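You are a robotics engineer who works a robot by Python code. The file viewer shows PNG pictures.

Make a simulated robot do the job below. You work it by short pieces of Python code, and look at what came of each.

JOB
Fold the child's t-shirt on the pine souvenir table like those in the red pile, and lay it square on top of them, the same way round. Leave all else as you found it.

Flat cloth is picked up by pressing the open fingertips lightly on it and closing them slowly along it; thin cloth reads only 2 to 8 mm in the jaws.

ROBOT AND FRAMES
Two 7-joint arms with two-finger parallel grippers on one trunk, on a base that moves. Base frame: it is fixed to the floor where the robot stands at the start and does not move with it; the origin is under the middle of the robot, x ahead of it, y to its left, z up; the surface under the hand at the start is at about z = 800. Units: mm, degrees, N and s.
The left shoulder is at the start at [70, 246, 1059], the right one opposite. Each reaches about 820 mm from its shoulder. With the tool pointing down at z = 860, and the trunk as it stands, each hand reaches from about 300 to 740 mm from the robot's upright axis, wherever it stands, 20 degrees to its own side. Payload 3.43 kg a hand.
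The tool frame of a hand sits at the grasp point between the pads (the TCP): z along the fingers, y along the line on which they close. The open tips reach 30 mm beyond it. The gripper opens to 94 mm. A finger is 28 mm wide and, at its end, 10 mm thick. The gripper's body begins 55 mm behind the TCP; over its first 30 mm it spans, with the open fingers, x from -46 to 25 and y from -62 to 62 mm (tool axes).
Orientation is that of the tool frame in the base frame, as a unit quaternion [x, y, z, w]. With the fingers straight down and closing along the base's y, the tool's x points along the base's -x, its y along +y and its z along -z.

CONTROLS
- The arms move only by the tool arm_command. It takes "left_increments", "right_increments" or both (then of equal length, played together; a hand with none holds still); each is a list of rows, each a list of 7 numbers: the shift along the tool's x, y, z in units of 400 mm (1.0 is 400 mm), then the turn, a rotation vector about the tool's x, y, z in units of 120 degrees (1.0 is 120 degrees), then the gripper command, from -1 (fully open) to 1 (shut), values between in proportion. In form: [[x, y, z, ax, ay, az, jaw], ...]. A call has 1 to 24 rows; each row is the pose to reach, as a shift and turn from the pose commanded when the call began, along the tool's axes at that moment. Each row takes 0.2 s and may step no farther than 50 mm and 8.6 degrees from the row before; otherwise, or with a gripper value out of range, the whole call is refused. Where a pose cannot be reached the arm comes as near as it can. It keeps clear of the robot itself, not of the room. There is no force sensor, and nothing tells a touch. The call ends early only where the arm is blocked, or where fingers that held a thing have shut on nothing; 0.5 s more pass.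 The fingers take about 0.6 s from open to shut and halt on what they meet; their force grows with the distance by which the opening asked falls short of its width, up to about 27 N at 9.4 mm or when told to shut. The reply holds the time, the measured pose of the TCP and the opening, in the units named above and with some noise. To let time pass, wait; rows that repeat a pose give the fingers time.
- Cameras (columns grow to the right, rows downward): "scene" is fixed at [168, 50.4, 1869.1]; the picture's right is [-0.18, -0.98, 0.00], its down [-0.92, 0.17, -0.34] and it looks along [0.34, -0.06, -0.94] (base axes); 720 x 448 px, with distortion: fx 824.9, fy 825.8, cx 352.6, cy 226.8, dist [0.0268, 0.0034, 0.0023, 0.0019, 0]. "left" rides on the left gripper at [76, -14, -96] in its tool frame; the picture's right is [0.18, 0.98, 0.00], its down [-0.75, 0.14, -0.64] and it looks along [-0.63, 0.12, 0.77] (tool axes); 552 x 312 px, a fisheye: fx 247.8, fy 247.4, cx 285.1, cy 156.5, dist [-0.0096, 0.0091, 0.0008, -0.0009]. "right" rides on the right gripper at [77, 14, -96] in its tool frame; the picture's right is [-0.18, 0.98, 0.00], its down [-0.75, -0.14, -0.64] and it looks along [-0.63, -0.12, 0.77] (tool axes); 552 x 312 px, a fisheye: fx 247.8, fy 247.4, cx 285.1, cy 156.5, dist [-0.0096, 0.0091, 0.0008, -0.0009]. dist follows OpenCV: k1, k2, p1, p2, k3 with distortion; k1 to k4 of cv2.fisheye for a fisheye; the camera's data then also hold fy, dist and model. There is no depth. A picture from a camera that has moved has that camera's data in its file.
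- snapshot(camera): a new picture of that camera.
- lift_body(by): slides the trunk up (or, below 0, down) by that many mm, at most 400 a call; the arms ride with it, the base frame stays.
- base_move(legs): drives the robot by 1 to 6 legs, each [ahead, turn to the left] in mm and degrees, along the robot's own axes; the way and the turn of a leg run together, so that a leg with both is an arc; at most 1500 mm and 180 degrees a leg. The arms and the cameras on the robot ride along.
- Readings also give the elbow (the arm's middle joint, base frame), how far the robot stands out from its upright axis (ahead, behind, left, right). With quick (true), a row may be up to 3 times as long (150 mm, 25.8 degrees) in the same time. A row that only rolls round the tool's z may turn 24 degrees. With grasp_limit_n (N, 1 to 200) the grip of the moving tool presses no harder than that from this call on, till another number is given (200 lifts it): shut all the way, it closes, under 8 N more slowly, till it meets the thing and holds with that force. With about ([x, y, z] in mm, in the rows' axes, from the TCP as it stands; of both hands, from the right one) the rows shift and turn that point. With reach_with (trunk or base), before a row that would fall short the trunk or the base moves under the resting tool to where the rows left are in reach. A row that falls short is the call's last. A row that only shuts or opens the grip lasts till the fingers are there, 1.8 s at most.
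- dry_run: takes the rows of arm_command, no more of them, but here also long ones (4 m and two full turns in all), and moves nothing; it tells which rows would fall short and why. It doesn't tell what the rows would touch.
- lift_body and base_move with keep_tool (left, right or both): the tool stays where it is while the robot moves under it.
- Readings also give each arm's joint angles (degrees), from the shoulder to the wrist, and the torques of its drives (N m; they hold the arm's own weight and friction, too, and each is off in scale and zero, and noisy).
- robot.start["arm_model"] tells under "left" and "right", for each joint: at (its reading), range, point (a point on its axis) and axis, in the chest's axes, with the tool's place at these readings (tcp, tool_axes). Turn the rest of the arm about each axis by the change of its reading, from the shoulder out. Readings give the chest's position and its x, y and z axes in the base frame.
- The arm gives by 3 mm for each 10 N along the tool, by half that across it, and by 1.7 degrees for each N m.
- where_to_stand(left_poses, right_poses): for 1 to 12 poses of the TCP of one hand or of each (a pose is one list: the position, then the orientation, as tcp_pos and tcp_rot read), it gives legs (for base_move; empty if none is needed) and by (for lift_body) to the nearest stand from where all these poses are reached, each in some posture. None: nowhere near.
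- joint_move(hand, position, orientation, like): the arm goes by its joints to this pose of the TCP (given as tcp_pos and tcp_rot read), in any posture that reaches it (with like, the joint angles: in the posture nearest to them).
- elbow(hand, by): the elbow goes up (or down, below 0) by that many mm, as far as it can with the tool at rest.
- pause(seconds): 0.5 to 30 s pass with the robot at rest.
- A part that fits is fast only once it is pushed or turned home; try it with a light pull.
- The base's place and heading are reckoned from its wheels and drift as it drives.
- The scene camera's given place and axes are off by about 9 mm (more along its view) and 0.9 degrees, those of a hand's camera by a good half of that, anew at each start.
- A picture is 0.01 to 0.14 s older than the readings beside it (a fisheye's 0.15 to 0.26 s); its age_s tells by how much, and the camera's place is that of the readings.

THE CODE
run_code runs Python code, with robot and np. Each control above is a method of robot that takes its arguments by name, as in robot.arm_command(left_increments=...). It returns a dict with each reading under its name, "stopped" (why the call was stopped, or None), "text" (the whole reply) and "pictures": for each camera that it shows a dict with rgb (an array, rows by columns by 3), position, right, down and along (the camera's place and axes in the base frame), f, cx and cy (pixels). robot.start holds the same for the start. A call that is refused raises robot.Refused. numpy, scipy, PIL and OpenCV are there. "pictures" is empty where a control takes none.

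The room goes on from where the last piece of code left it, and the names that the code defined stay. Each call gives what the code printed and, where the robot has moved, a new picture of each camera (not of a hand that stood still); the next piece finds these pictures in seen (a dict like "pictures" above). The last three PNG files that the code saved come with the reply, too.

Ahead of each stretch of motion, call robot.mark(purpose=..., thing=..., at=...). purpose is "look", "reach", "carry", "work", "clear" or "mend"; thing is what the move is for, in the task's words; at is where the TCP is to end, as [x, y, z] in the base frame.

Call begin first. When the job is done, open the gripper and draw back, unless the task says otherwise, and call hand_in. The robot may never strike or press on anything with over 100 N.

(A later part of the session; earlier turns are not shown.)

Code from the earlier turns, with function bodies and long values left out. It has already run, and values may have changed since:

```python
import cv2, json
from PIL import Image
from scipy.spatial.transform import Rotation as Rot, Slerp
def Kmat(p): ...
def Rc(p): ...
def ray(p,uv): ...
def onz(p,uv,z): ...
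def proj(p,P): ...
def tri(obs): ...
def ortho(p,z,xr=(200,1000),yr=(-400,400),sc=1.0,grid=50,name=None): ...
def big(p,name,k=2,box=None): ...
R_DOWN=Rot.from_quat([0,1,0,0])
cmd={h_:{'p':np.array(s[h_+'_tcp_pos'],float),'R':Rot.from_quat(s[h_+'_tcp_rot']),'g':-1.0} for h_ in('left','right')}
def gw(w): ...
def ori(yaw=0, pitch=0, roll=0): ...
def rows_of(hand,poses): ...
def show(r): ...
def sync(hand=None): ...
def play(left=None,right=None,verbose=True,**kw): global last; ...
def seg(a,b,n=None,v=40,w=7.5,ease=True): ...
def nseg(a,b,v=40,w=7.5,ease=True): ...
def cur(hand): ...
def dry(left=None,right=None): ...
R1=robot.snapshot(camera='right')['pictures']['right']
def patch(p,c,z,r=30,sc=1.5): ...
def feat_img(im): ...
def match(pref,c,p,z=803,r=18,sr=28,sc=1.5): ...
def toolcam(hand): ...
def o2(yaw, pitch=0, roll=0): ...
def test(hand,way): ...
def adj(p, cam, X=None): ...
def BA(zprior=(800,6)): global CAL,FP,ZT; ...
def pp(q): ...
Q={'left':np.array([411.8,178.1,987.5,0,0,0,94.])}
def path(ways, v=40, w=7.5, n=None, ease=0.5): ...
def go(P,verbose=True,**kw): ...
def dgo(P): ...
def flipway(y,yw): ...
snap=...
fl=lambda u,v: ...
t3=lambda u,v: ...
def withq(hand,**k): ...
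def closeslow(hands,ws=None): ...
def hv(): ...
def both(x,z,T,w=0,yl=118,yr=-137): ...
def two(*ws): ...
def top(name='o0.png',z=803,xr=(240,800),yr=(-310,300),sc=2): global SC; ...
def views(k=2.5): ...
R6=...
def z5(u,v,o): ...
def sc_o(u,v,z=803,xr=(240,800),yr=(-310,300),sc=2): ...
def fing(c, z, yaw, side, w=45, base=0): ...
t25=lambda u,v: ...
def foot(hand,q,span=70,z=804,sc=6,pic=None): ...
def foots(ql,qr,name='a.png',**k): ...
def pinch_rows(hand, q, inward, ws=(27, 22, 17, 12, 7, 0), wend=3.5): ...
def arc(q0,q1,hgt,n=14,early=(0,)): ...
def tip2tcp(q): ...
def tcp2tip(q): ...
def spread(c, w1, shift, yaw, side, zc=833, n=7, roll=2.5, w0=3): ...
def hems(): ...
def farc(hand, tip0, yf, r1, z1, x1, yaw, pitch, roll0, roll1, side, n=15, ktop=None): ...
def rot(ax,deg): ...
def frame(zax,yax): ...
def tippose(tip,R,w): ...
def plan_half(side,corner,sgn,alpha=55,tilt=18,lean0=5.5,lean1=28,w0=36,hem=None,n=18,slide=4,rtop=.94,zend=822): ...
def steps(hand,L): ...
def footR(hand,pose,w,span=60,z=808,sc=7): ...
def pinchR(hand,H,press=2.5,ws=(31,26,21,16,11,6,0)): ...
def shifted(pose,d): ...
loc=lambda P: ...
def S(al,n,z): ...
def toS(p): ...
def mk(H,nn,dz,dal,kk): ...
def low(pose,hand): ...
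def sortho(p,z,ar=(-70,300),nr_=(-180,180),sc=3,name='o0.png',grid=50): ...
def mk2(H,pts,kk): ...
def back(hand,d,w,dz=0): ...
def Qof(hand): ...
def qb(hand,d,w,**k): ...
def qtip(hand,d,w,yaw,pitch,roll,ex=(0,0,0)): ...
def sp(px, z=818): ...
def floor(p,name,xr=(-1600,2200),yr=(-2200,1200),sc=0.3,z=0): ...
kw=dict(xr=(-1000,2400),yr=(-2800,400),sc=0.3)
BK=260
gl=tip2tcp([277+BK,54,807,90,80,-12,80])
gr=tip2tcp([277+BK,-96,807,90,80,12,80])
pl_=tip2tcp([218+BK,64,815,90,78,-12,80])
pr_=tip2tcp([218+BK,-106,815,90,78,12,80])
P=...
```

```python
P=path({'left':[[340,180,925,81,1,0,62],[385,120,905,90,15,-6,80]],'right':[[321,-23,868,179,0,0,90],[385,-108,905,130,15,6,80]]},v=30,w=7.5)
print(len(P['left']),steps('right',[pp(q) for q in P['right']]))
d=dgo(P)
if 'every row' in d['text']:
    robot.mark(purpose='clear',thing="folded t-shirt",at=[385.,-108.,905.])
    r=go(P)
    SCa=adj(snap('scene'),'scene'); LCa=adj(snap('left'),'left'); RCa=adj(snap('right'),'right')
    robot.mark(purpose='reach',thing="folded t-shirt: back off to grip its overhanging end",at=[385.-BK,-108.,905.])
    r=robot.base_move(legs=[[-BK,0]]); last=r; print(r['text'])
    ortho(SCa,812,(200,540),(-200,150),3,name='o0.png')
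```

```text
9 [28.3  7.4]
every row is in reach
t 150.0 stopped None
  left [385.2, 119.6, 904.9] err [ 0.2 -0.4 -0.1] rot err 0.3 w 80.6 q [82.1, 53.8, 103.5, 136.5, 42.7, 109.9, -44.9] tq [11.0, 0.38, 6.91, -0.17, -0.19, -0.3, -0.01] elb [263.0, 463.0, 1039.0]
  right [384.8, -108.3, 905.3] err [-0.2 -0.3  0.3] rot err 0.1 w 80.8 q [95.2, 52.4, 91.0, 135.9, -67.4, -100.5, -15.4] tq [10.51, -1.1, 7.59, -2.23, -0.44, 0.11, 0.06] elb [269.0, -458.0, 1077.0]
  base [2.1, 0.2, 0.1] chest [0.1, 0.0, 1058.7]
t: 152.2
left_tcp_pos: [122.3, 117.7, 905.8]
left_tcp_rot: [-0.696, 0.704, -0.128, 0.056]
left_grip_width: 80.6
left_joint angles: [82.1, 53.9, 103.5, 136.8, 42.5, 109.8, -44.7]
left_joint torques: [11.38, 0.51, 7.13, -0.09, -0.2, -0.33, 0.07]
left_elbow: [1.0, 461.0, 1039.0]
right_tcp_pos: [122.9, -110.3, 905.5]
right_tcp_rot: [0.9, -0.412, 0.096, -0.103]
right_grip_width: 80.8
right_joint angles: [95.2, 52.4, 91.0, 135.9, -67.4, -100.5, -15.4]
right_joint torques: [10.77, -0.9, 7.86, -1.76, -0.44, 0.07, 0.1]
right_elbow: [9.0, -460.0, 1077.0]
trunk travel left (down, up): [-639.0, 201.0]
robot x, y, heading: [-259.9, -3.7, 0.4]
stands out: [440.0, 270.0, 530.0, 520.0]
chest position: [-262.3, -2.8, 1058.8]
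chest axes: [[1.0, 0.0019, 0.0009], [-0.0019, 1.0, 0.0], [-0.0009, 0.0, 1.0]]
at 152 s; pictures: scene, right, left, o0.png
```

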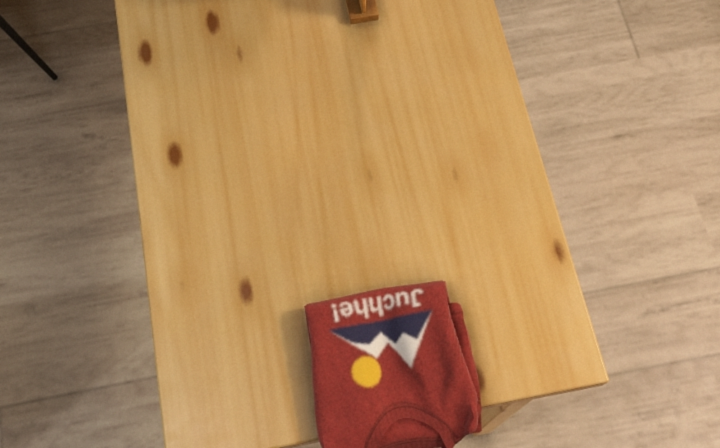

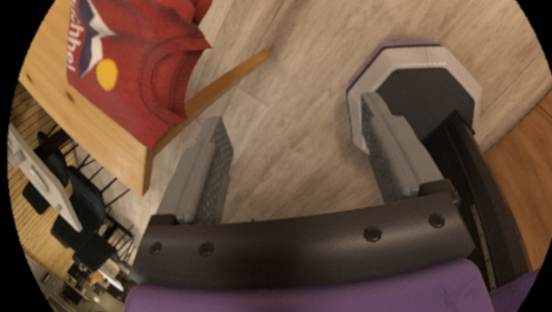

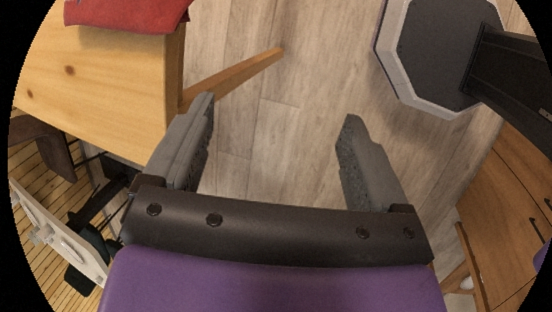

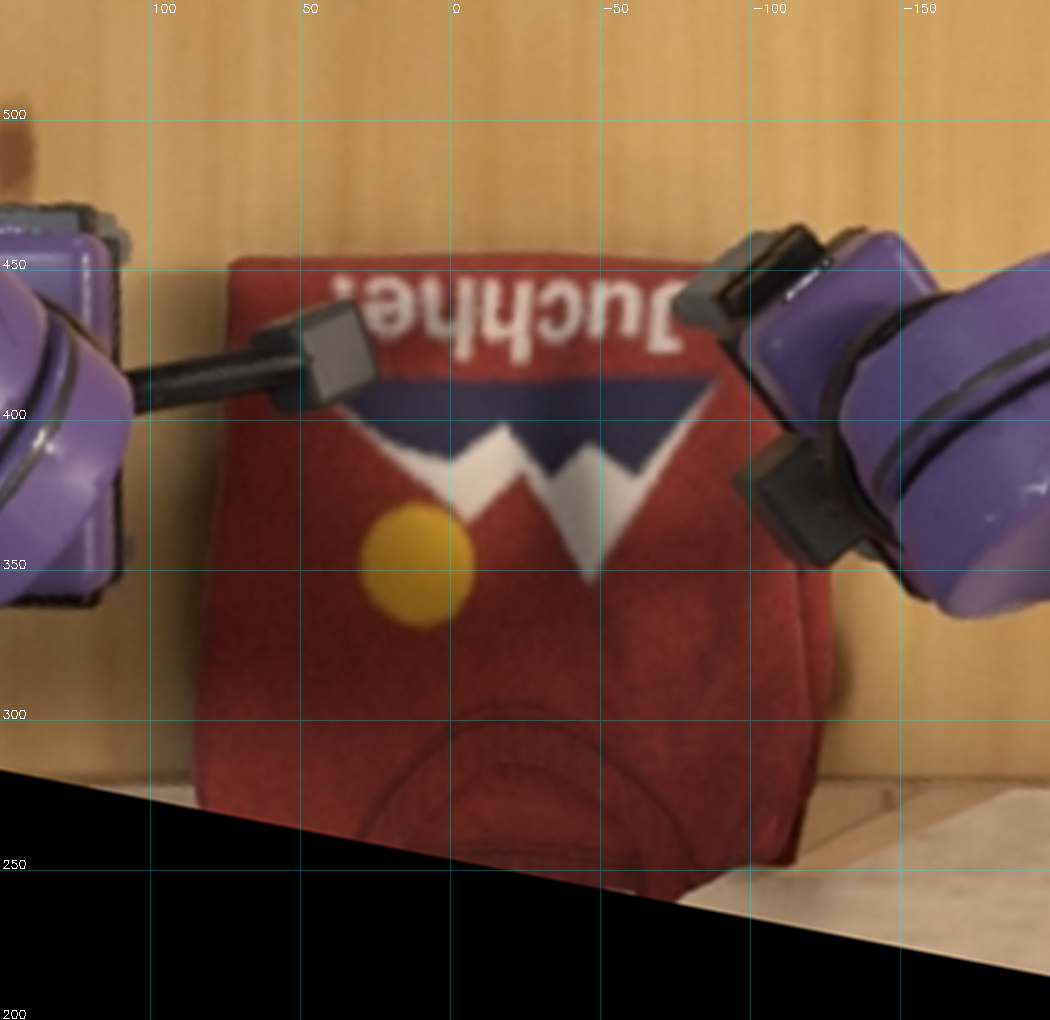

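```python
sync()
def Qof(hand):
    e=(cmd[hand]['R']*R_DOWN.inv()).as_euler('zxy',degrees=True); return np.array([*cmd[hand]['p'],e[0],-e[2],e[1],(1-cmd[hand]['g'])*47])
Q['left']=Qof('left'); Q['right']=Qof('right'); print(Q)
LC=adj(snap('left'),'left'); RC=adj(snap('right'),'right'); SC=adj(snap('scene'),'scene')
def over(p,name,lines,k=3,box=None):
    im=cv2.resize(p['rgb'],None,fx=k,fy=k,interpolation=cv2.INTER_CUBIC)
    for L in lines:
        L=np.array(L,float); P=np.vstack([np.linspace(L[i],L[i+1],30) for i in range(len(L)-1)]); uv=(proj(p,P)+.5)*k-.5
        cv2.polylines(im,[np.round(uv*16).astype(np.int32)],False,(0,255,255),1,cv2.LINE_AA,4)
    if box: im=im[box[1]*k:box[3]*k,box[0]*k:box[2]*k]
    Image.fromarray(im).save(name)
TE=[[[1243,276,800],[282,276,800],[282,-292,800],[1243,-292,800],[1243,276,800]]]
over(LC,'a.png',TE,4,(0,0,320,220)); over(RC,'b.png',TE,4,(0,0,320,220))
```

```text
{'left': array([122.3       , 117.7       , 905.8       ,  90.1180138 ,
        14.98082974,  -5.87265762,  80.        ]), 'right': array([ 122.9       , -110.3       ,  905.5       ,  129.99967671,
         15.02575226,    6.10448082,   80.        ])}
at 152 s; pictures: a.png, b.png
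```

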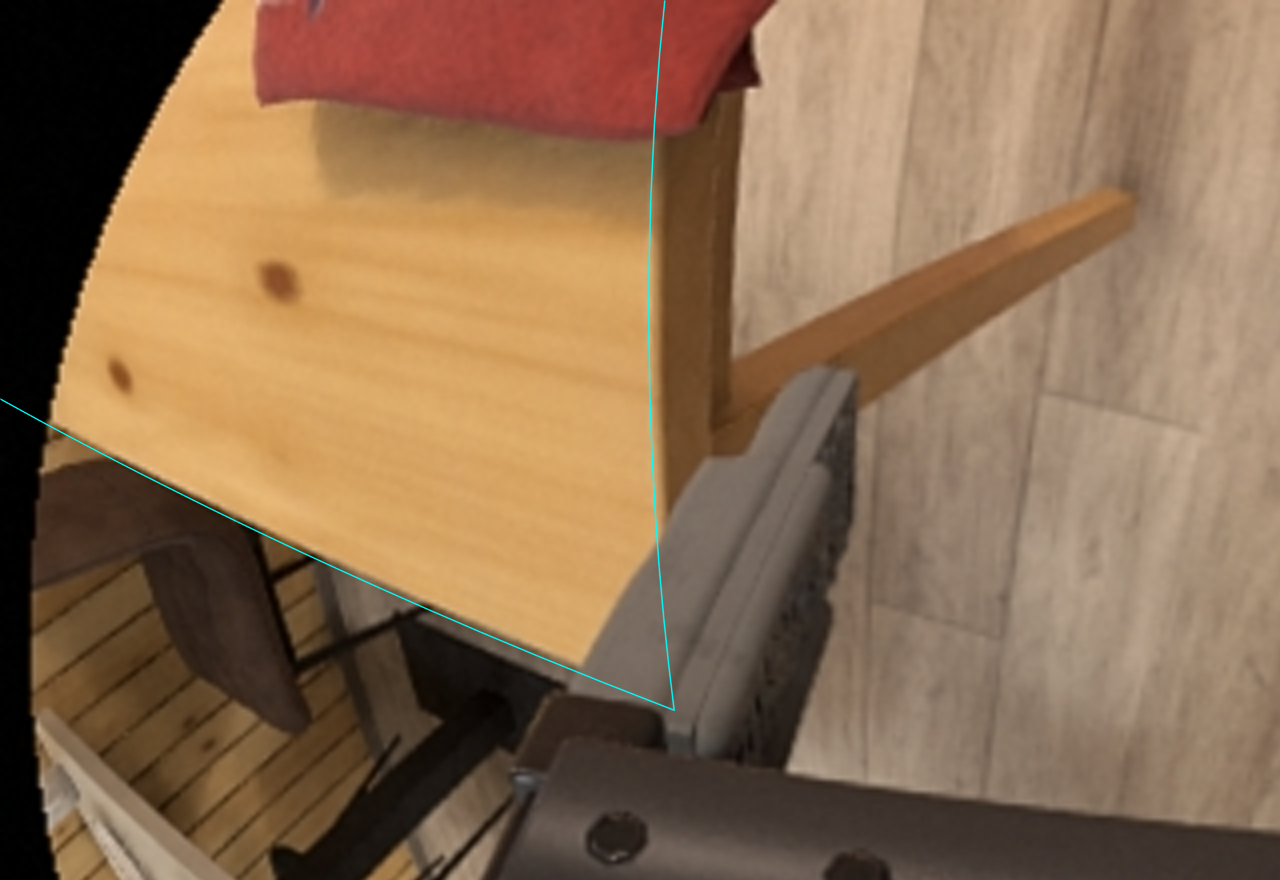

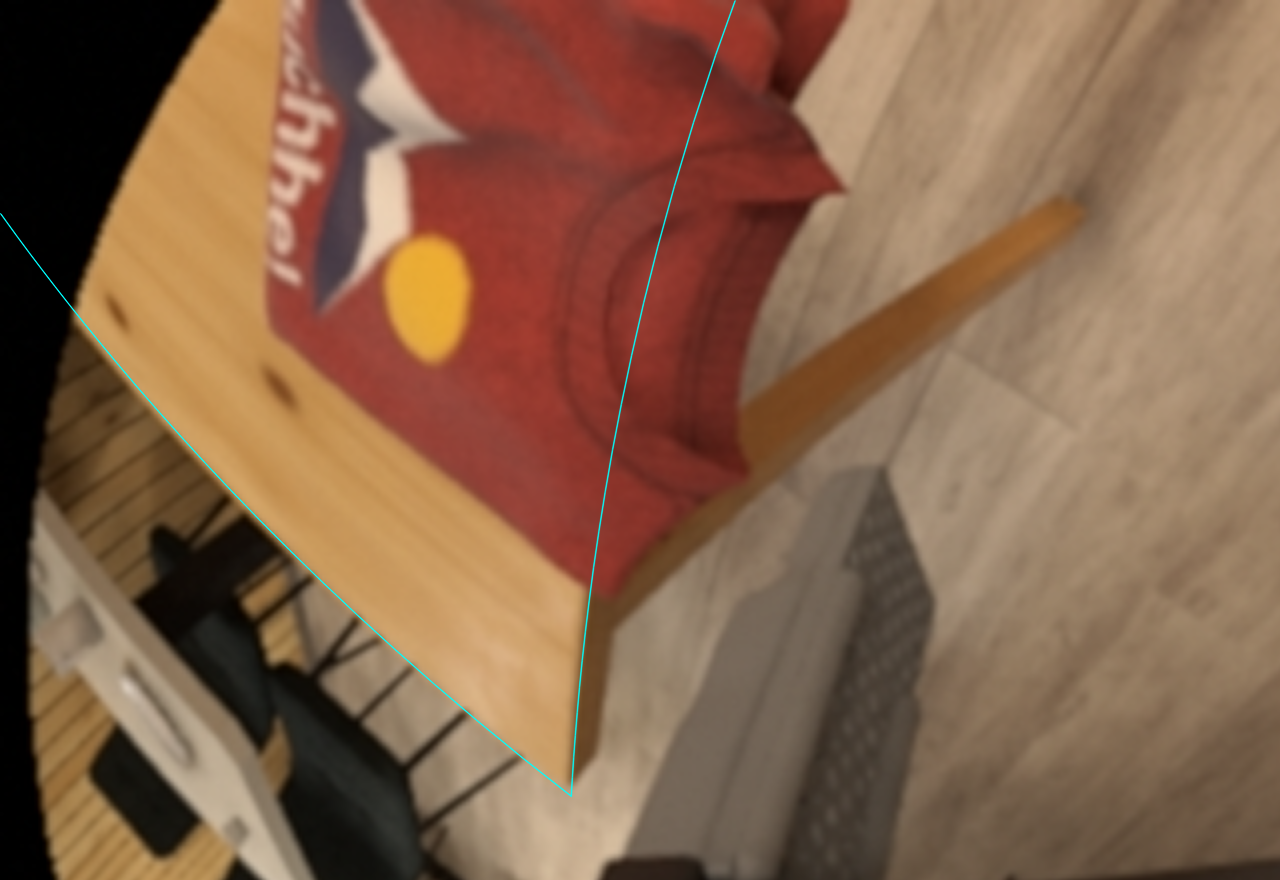

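```python
X,e=tri([(LC,np.array([700,122])/4),(RC,np.array([612,595])/4)]); print('L shoulder',X,e)
for z in(800,795,790,785): print(z,onz(LC,[[760/4,85/4]],z).round(),onz(RC,[[748/4,475/4],[848/4,190/4]],z+10).round().tolist())
pl_=tip2tcp([212,67,813,90,78,-12,80]); pr_=tip2tcp([212,-109,813,90,78,12,80])
P=path({'left':[[172,90,868,90,35,-10,80],[182,77,832,90,60,-12,80],pl_],'right':[[172,-114,868,107,35,10,80],[182,-115,832,94,60,12,80],pr_]},v=35,w=7.5)
print(len(P['left']),steps('left',[pp(q) for q in P['left']]),steps('right',[pp(q) for q in P['right']]))
# foremost fingertip while coming down
for q in P['left']:
    R=o2(*q[3:6]); t=[q[:3]+R.apply([0,s*50,30]) for s in(1,-1)]; print(np.round(t[0]),np.round(t[1]))
d=dgo(P)
```

```text
L shoulder [255.06082189  76.75528299 819.29250206] [2.7, 2.7]
800 [[248.  68. 800.]] [[226.0, 5.0, 810.0], [227.0, -87.0, 810.0]]
795 [[252.  69. 795.]] [[228.0, 10.0, 805.0], [229.0, -84.0, 805.0]]
790 [[255.  69. 790.]] [[230.0, 15.0, 800.0], [231.0, -82.0, 800.0]]
785 [[258.  70. 785.]] [[232.0, 20.0, 795.0], [234.0, -79.0, 795.0]]
12 [18.   6.9] [16.3  6.8]
[ 91. 111. 859.] [186. 111. 888.]
[108. 103. 848.] [201. 103. 883.]
[124.  96. 837.] [215.  96. 879.]
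[138.  89. 825.] [225.  89. 876.]
[149.  84. 814.] [230.  84. 872.]
[158.  80. 802.] [233.  80. 868.]
[167.  76. 791.] [234.  76. 865.]
[175.  73. 781.] [234.  73. 862.]
[183.  71. 773.] [232.  71. 861.]
[191.  69. 768.] [229.  69. 861.]
[198.  67. 765.] [225.  67. 861.]
[202.  67. 764.] [222.  67. 862.]
every row is in reach
at 152 s; pictures: scene
```

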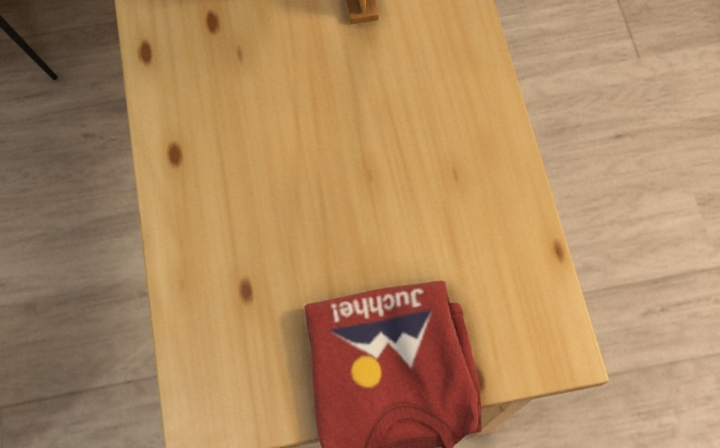

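```python
gl=tip2tcp([272,53,807,90,80,-12,80]); gr=tip2tcp([272,-95,807,90,80,12,80])
P=path({'left':[[172,90,868,90,35,-10,80],[182,77,832,90,60,-12,80],tip2tcp([222,63,811,90,77,-12,80]),gl],'right':[[172,-114,868,107,35,10,80],[182,-115,832,94,60,12,80],tip2tcp([222,-105,811,90,77,12,80]),gr]},v=25,w=7.5)
print(len(P['left']),steps('left',[pp(q) for q in P['left']]),steps('right',[pp(q) for q in P['right']]))
d=dgo(P)
if 'every row' in d['text']:
    robot.mark(purpose='reach',thing="folded t-shirt: collar end",at=[float(v) for v in gr[:3]])
    r=go(P)
    LC=adj(snap('left'),'left'); RC=adj(snap('right'),'right'); SC=adj(snap('scene'),'scene')
    over(LC,'a.png',TE,2); over(RC,'b.png',TE,2); ortho(SC,812,(200,540),(-200,150),3,name='o0.png')
```

```text
14 [23.6  6.9] [23.6  6.8]
every row is in reach
t 155.8 stopped None
  left [243.8, 59.5, 812.0] err [ 0.7  0.3 -0.1] rot err 0.4 w 80.6 q [62.1, 41.9, 77.6, 121.0, -53.9, 85.7, -10.7] tq [12.57, -0.57, 7.03, 2.96, -0.79, -0.33, 0.09] elb [13.0, 416.0, 942.0]
  right [244.0, -101.0, 811.5] err [ 0.9  0.2 -0.6] rot err 0.2 w 80.8 q [107.1, 21.1, 30.6, 124.0, -161.4, -100.1, 84.8] tq [13.41, -0.58, 5.14, -1.27, -0.61, -0.65, 0.08] elb [80.0, -339.0, 1114.0]
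  base [-259.8, -3.7, 0.4] chest [-261.2, -2.7, 1057.6]
at 156 s; pictures: scene, right, left, a.png, b.png, o0.png
```

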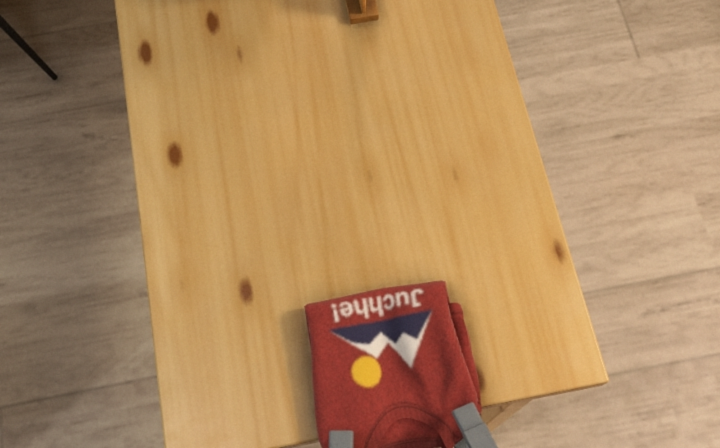

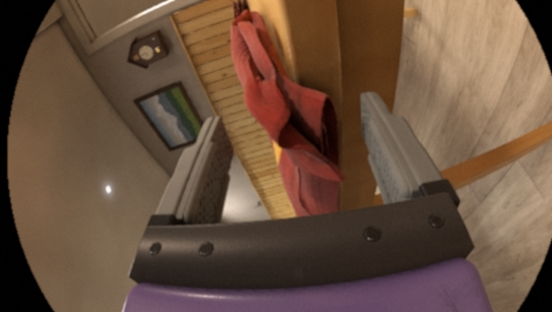

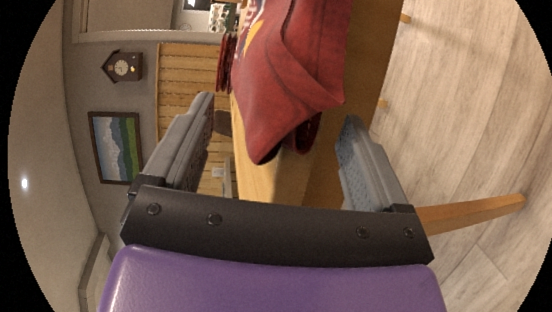

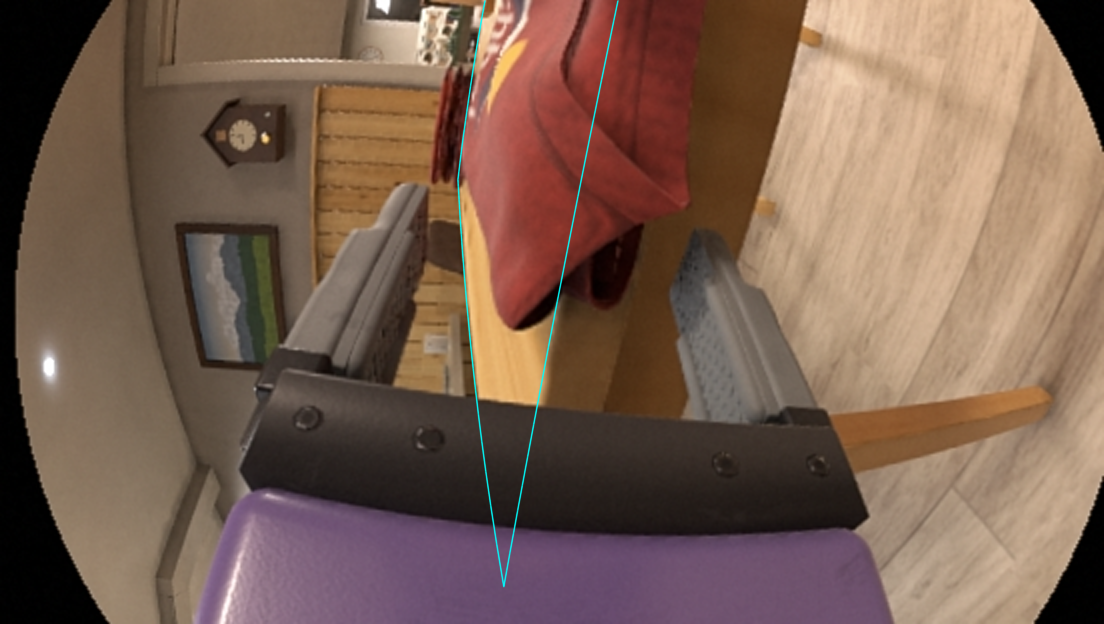

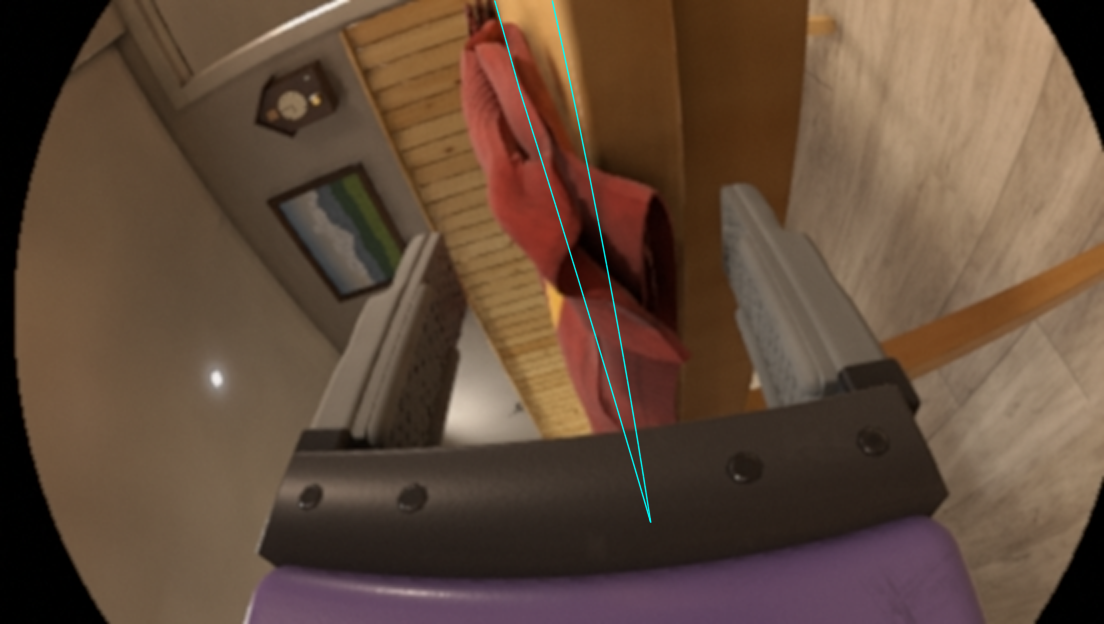

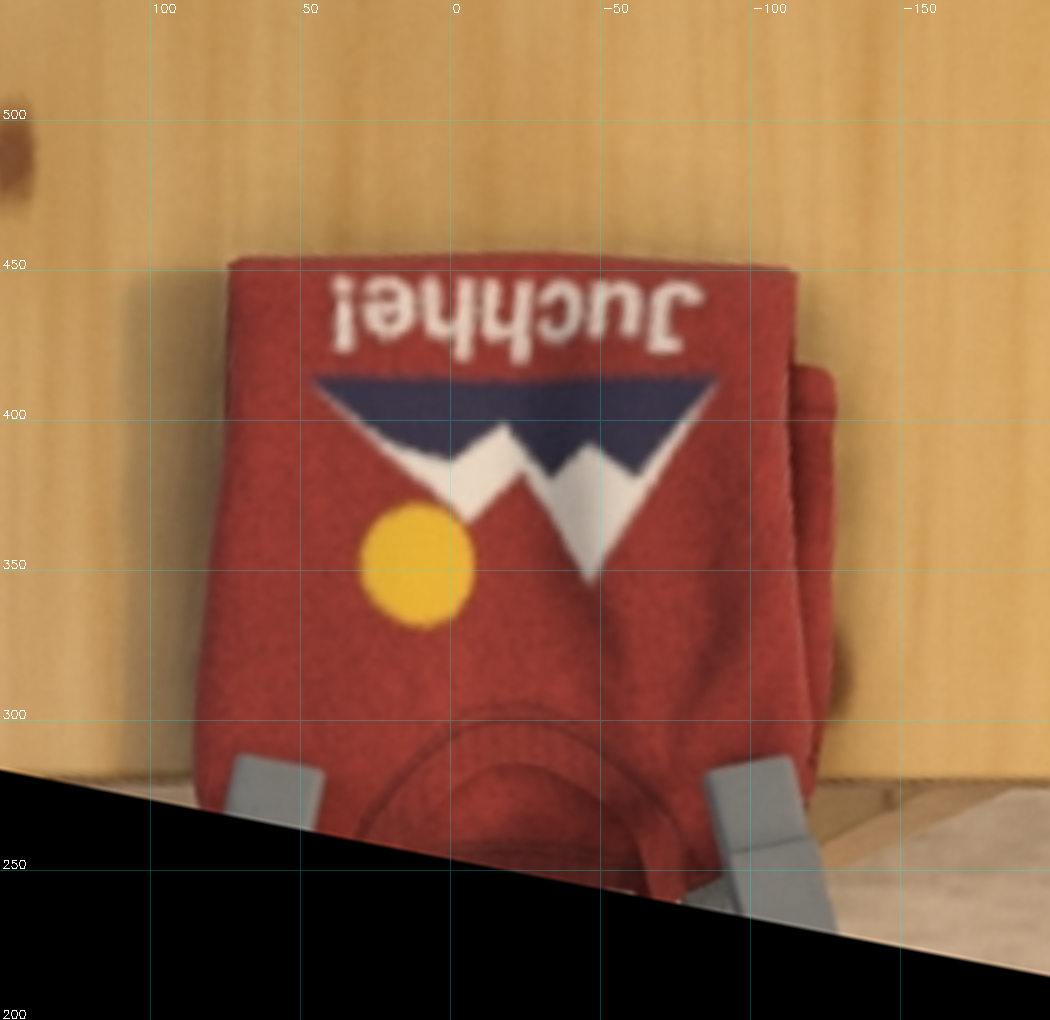

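```python
ws=[66,52,40,28,18,10,0]
P={'left':np.array([tip2tcp([272+0.5*(i+1),53,807,90,80,-12,w]) for i,w in enumerate(ws)]),'right':np.array([tip2tcp([272+0.5*(i+1),-95,807,90,80,12,w]) for i,w in enumerate(ws)])}
r=go(P)
LC=adj(snap('left'),'left'); RC=adj(snap('right'),'right'); SC=adj(snap('scene'),'scene')
big(LC,'a.png',2); big(RC,'b.png',2); ortho(SC,812,(200,540),(-200,150),3,name='o0.png')
print({h:[j['range'] for j in robot.start['arm_model'][h]['joints']] if 'joints' in robot.start['arm_model'][h] else robot.start['arm_model'][h] for h in('left','right')})
```

```text
t 160.9 stopped None
  left [247.6, 59.2, 811.6] err [ 1.  -0.  -0.5] rot err 0.4 w 7.4 q [62.3, 41.6, 77.7, 120.2, -53.6, 85.1, -10.2] tq [11.92, 0.14, 6.73, 3.41, -0.76, -0.15, 0.06] elb [14.0, 415.0, 943.0]
  right [247.7, -101.0, 811.8] err [ 1.1  0.2 -0.3] rot err 0.4 w 7.6 q [113.0, 10.1, 23.9, 123.3, -154.5, -101.6, 96.5] tq [12.96, 0.3, 4.0, -1.3, -0.37, -0.64, 0.06] elb [84.0, -287.0, 1145.0]
  base [-259.8, -3.7, 0.4] chest [-261.3, -2.6, 1057.9]
{'left': {'at': [147.11, 45.53, 48.52, 119.37, 96.9, 93.03, -152.13], 'range': [[-66.0, 170.0], [-23.0, 147.0], [-147.0, 147.0], [2.0, 144.0], [-164.0, 164.0], [-164.0, 164.0], [-172.0, 172.0]], 'point': [[69.9, 177.1, 0.1], [69.9, 246.3, 0.1], [102.9, 308.3, 51.2], [205.1, 437.4, 173.1], [286.2, 361.8, 167.0], [411.6, 178.1, 119.1], [411.6, 178.1, 64.1]], 'axis': [[0.0, -1.0, 0.0], [-0.8398, 0.0, 0.5429], [-0.3803, -0.7136, -0.5883], [0.3726, 0.464, -0.8037], [-0.5512, 0.8074, 0.2106], [0.4049, 0.7655, 0.5001], [0.0002, 0.0, 1.0]], 'slides': [False, False, False, False, False, False, False], 'tcp': [411.5, 178.1, -70.9], 'tool_axes': [[-1.0, 0.0, 0.0002], [0.0, 1.0, 0.0], [-0.0002, 0.0, -1.0]]}, 'right': {'at': [150.54, 38.76, 52.01, 131.48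, -27.28, -81.92, 92.76], 'range': [[-66.0, 170.0], [-23.0, 147.0], [-147.0, 147.0], [2.0, 144.0], [-164.0, 164.0], [-164.0, 164.0], [-172.0, 172.0]], 'point': [[69.9, -177.1, 0.1], [69.9, -246.3, 0.1], [103.2, -300.6, 59.1], [204.0, -409.3, 200.5], [263.0, -317.5, 180.1], [337.9, -118.4, 99.4], [338.0, -118.4, 44.4]], 'axis': [[0.0, -1.0, 0.0], [0.8708, 0.0, -0.4916], [0.3834, -0.626, 0.6791], [-0.4969, 0.48, 0.723], [0.3293, 0.8751, -0.3546], [0.8658, 0.0437, -0.4985], [0.0019, 0.0003, -1.0]], 'slides': [False, False, False, False, False, False, False], 'tcp': [338.3, -118.4, -90.6], 'tool_axes': [[-1.0, -0.0021, -0.0019], [-0.0021, 1.0, 0.0003], [0.0019, 0.0003, -1.0]]}}
at 161 s; pictures: scene, right, left, a.png, b.png, o0.png
```

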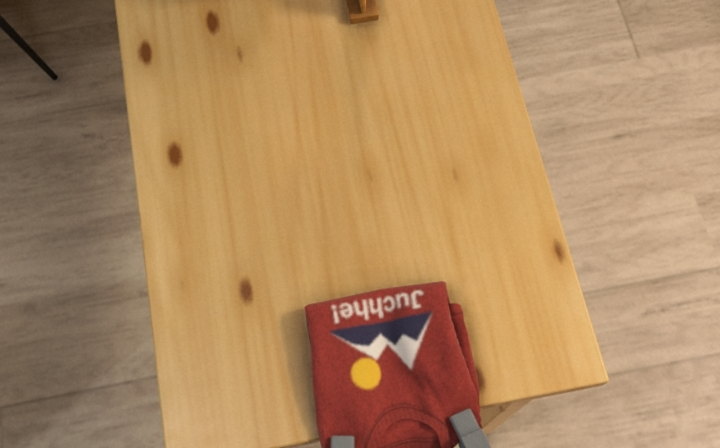

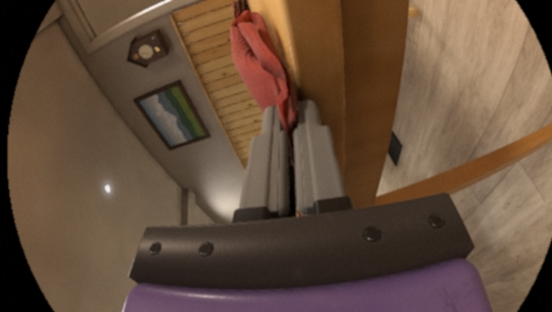

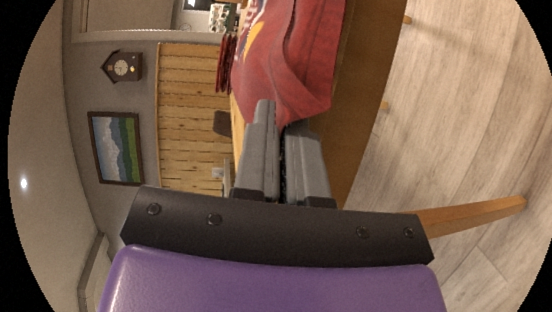

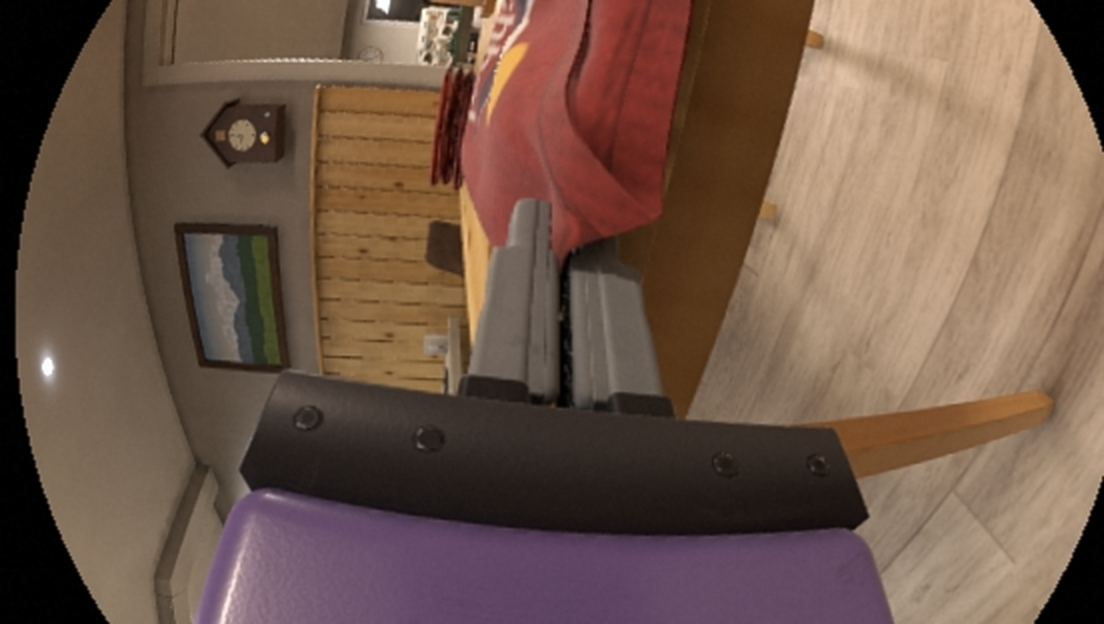

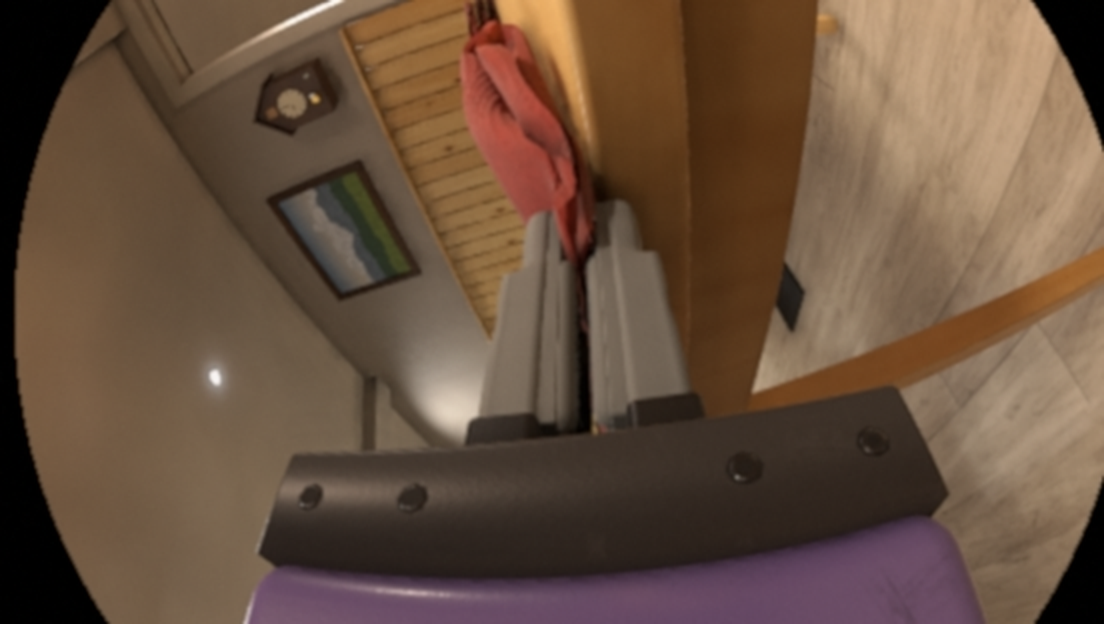

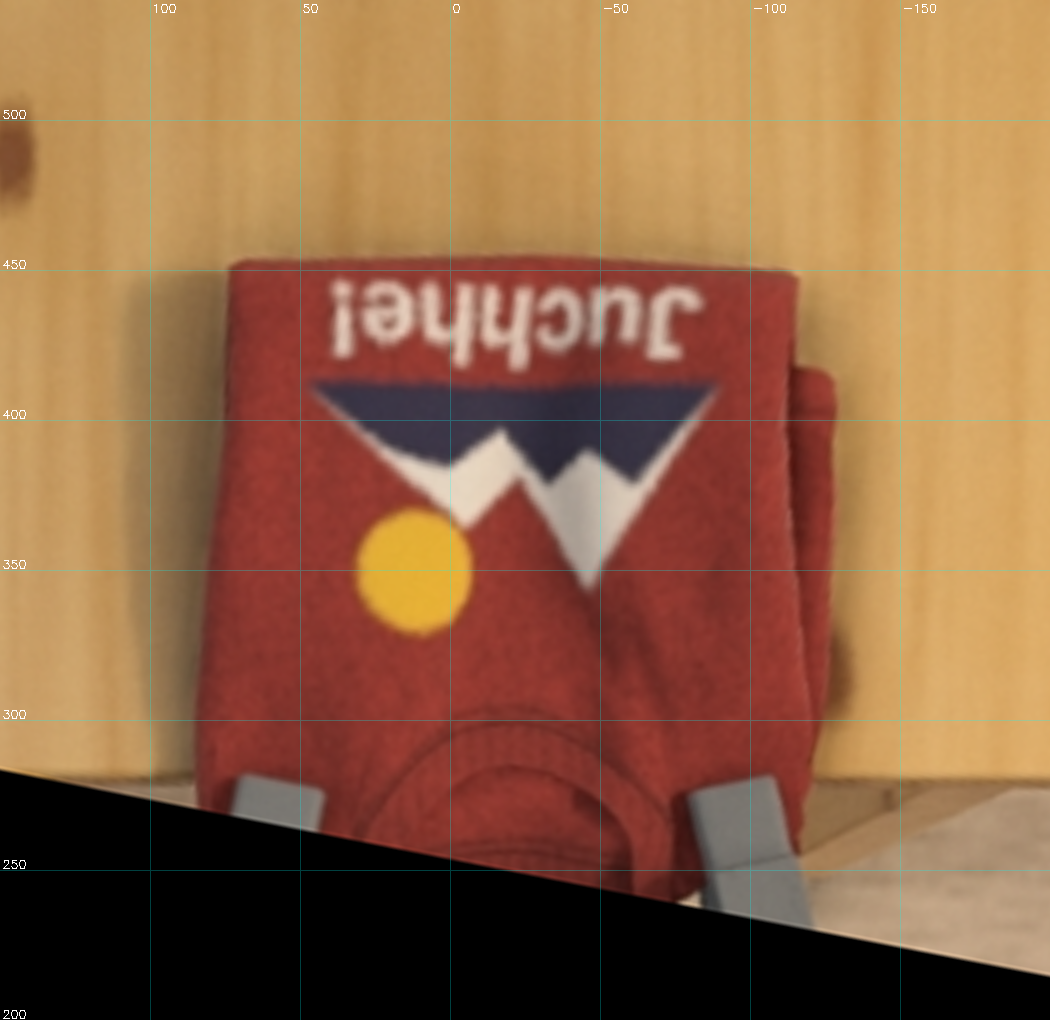

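```python
def both(pts,yl=53,yr=-95,rl=-12,rr=12):
    return {'left':[tip2tcp([x,yl,z,90,p,rl,0]) for x,z,p in pts],'right':[tip2tcp([x,yr,z,90,p,rr,0]) for x,z,p in pts]}
P=path(both([(279,830,73),(305,895,53),(325,985,32),(300,1075,22),(255,1130,20)]),v=32,w=6)
print(len(P['left']),steps('left',[pp(q) for q in P['left']]))
d=dgo(P)
if 'every row' in d['text']:
    robot.mark(purpose='carry',thing="folded t-shirt",at=[float(v) for v in P['right'][-1][:3]])
    r=go(P)
    LC=adj(snap('left'),'left'); RC=adj(snap('right'),'right'); SC=adj(snap('scene'),'scene')
    big(LC,'a.png',2); big(RC,'b.png',2); print(r['text'])
```

```text
15 [30.3  5.7]
right hand would fall short: row 13, 14, 15 (row 13: the arm would meet the robot's body; short by 31.0 mm and 1.0 degrees; another posture of the arm reaches the last pose; with reach_with the robot looks for a place from which the rows are in reach)
at 161 s; pictures: scene
```

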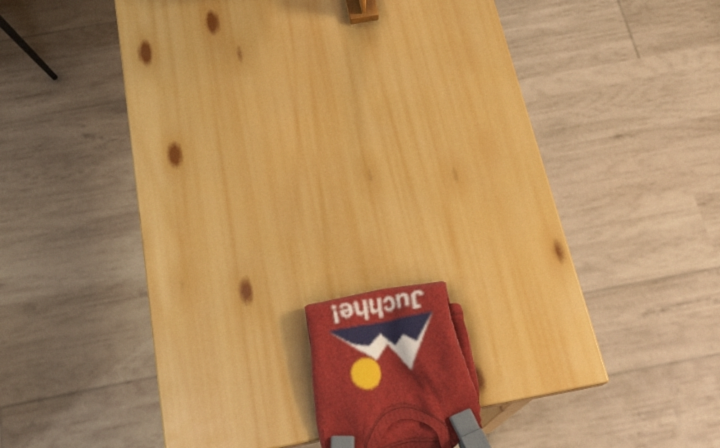

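```python
from scipy.optimize import least_squares
AM=robot.start['arm_model']
def fk(hand,q):
    m=AM[hand]; R=np.eye(3); t=np.zeros(3); pts=[]
    for i in range(7):
        a=np.array(m['axis'][i]); p=np.array(m['point'][i]); pts.append(R@p+t)
        Ri=Rot.from_rotvec(a/np.linalg.norm(a)*np.radians(q[i]-m['at'][i])).as_matrix()
        t=t+R@(p-Ri@p); R=R@Ri
    return R@np.array(m['tcp'])+t,R@np.array(m['tool_axes']).T,pts
def ik(hand,p,R,q0,j3):
    def f(x):
        q=np.r_[x[:2],j3,x[2:]]; P_,R_,_=fk(hand,q)
        return np.r_[P_-p,200*Rot.from_matrix(R_@R.as_matrix().T).as_rotvec()]
    s=least_squares(f,np.r_[q0[:2],q0[3:]]); q=np.r_[s.x[:2],j3,s.x[2:]]
    return q,np.abs(s.fun).max(),fk(hand,q)[2][3]
ch=np.array(last['chest position']); print(fk('right',last['right_joint angles'])[0]+ch,last['right_tcp_pos'])
for nm,(x,z,p) in dict(grip=(536,807,80),l1=(565,895,53),l2=(585,985,32),carry=(515,1130,20),touch=(815,1030,55),end=(663,868,40)).items():
    for hand,y,rl in(('right',-74 if nm in('touch','end') else -92,12),('left',74 if nm in('touch','end') else 56,-12)):
        q_=tip2tcp([x,y,z,90,p,rl,0]); q0=np.array(last[hand+'_joint angles']); s=nm+' '+hand
        for j3 in(25,60,90,120):
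            q,e,el=ik(hand,q_[:3]-[0,0,1058],o2(*q_[3:6]),q0,j3); q0=q
            s+=f"\n     {np.round(q).astype(int)} e{e:.0f} elb {np.round(el).astype(int)}"
        print(s)
```

```text
[ 247.69783809 -102.32334704  811.77806219] [247.7, -101.0, 811.8]
grip right
     [ 112   12   25  124 -155 -102   95] e0 elb [ 345 -292   84]
     [  79   45   60  124 -182  -87   51] e0 elb [ 287 -432  -56]
     [  50   50   90  124 -192  -75   30] e0 elb [ 229 -450 -134]
     [  21   45  120  124 -200  -63    9] e0 elb [ 163 -432 -204]
grip left
     [115  -2  25 121 -28 102  38] e0 elb [343 225  98]
     [ 80  37  60 121 -50  92  -1] e0 elb [311 399 -58]
     [ 50  43  90 121 -55  80 -16] e0 elb [ 247  422 -149]
     [ 20  37 120 121 -56  65 -31] e0 elb [ 168  399 -227]
l1 right
     [ 147   11   25  125 -143  -36   66] e0 elb [ 247 -292  227]
     [ 114   45   60  125 -125  -63   25] e0 elb [ 279 -434   75]
     [  84   51   90  125 -125  -76   13] e0 elb [ 275 -452  -21]
     [  55   45  120  125 -127  -88    0] e0 elb [ 259 -434 -116]
l1 left
     [150  -2  25 122  19  32  63] e0 elb [236 221 238]
     [114  37  60 122  21  66  -5] e0 elb [300 401  88]
     [ 84  43  90 122  10  81 -29] e0 elb [299 424 -24]
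     [ 54  37 120 122  -5  94 -54] e0 elb [ 277  401 -134]
l2 right
     [157  10  25 105 -25 -31 -46] e0 elb [ 206 -285  254]
     [131  37  60 105 -66 -63 -11] e0 elb [ 266 -400  151]
     [105  42  90 105 -75 -85  -3] e0 elb [ 295 -420   62]
     [  80   37  120  105  -80 -108    1] e0 elb [ 315 -400  -30]
l2 left
     [158   2  25 102 150  29 -64] e0 elb [205 244 258]
     [131  31  60 102  82  62 -41] e0 elb [277 371 162]
     [105  36  90 102  55  86 -49] e0 elb [312 394  66]
     [ 79  31 120 102  26 110 -67] e0 elb [331 371 -34]
carry right
     [ 172    8   25   93 -208   71   93] e0 elb [ 135 -276  282]
     [ 150   32   60   93 -255   88  113] e0 elb [ 213 -378  217]
     [ 126   37   90   93 -284  108  113] e0 elb [ 270 -397  148]
     [ 103   32  120   93 -319  135  100] e0 elb [ 319 -378   73]
carry left
     [172   2  25  90 159  71 -88] e0 elb [136 242 283]
     [150  26  60  90 108  86 -65] e0 elb [220 350 227]
     [126  31  90  90  76 107 -64] e0 elb [281 372 156]
     [103  26 120  90  39 135 -77] e0 elb [331 350  77]
touch right
     [ 124   -1   25   50 -220   26  107] e0 elb [ 324 -226  141]
     [ 113   11   60   50 -273   40  120] e0 elb [ 342 -277   99]
     [  99   15   90   50 -303   54  114] e0 elb [ 354 -291   48]
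     [  86   11  120   50 -330   67  102] e0 elb [ 359 -277   -5]
touch left
     [124  -1  25  50 -27 -26 120] e0 elb [324 226 141]
     [113  11  60  50 -72 -40 141] e0 elb [342 277  99]
     [100  15  90  50 -95 -54 143] e0 elb [354 291  48]
     [  86   11  120   50 -114  -67  139] e0 elb [359 277  -5]
end right
     [133   5  25  93 -81 -15  -5] e0 elb [ 299 -260  180]
     [110  30  60  93 -97 -49  -4] e0 elb [ 323 -367   79]
     [  87   35   90   93 -104  -68   -8] e0 elb [ 323 -388  -14]
     [  63   30  120   93 -112  -85  -15] e0 elb [ 312 -367 -106]
end left
     [133   5  25  93  92  15 -13] e0 elb [299 260 180]
     [110  30  60  93  58  49 -29] e0 elb [323 367  79]
     [ 87  35  90  93  39  68 -46] e0 elb [323 389 -14]
     [ 63  30 120  93  18  85 -65] e0 elb [ 312  367 -106]
at 161 s; pictures: none, as the robot has not moved
```

```python
P=path(both([(279,830,73),(303,892,52),(318,965,33),(305,1020,22)]),v=30,w=6)
print(len(P['left']),steps('left',[pp(q) for q in P['left']]))
d=dgo(P)
if 'every row' in d['text']:
    robot.mark(purpose='carry',thing="folded t-shirt",at=[float(v) for v in P['right'][-1][:3]])
    r=go(P)
    LC=adj(snap('left'),'left'); RC=adj(snap('right'),'right'); SC=adj(snap('scene'),'scene')
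    big(LC,'a.png',2); big(RC,'b.png',2); print(r['text'])
```

```text
11 [29.3  5.9]
every row is in reach
t 163.7 stopped None
  left [295.1, 59.0, 1046.7] err [ 1.1 -0.2 -0.5] rot err 0.2 w 7.4 q [99.9, 31.9, 103.8, 94.2, 52.6, 105.7, -62.7] tq [17.23, -0.46, 9.05, -1.71, -0.12, -0.32, 0.03] elb [64.0, 373.0, 1110.0]
  right [295.3, -100.7, 1046.7] err [ 1.3  0.5 -0.5] rot err 0.4 w 7.4 q [166.0, -18.0, 3.8, 97.2, -161.0, 54.3, 66.4] tq [11.32, 4.38, -2.92, -9.27, -0.02, -0.03, 0.13] elb [-96.0, -157.0, 1318.0]
  base [-259.8, -3.7, 0.4] chest [-261.0, -2.7, 1058.4]
t: 163.7
left_tcp_pos: [295.1, 59.0, 1046.7]
left_tcp_rot: [-0.677, 0.704, -0.208, 0.061]
left_grip_width: 7.4
left_joint angles: [99.9, 31.9, 103.8, 94.2, 52.6, 105.7, -62.7]
left_joint torques: [17.23, -0.46, 9.05, -1.71, -0.12, -0.32, 0.03]
left_elbow: [64.0, 373.0, 1110.0]
right_tcp_pos: [295.3, -100.7, 1046.7]
right_tcp_rot: [0.703, -0.677, 0.064, -0.208]
right_grip_width: 7.4
right_joint angles: [166.0, -18.0, 3.8, 97.2, -161.0, 54.3, 66.4]
right_joint torques: [11.32, 4.38, -2.92, -9.27, -0.02, -0.03, 0.13]
right_elbow: [-96.0, -157.0, 1318.0]
left joints allow a turn about the tool's z of: [110.0, -280.0]
right joints allow a turn about the tool's z of: [0.0, -240.0]
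trunk travel left (down, up): [-639.0, 201.0]
robot x, y, heading: [-259.8, -3.7, 0.4]
stands out: [580.0, 270.0, 450.0, 320.0]
chest position: [-261.0, -2.7, 1058.4]
chest axes: [[1.0, 0.0019, -0.0004], [-0.0019, 1.0, -0.0001], [0.0004, 0.0001, 1.0]]
at 164 s; pictures: scene, right, left, a.png, b.png
```

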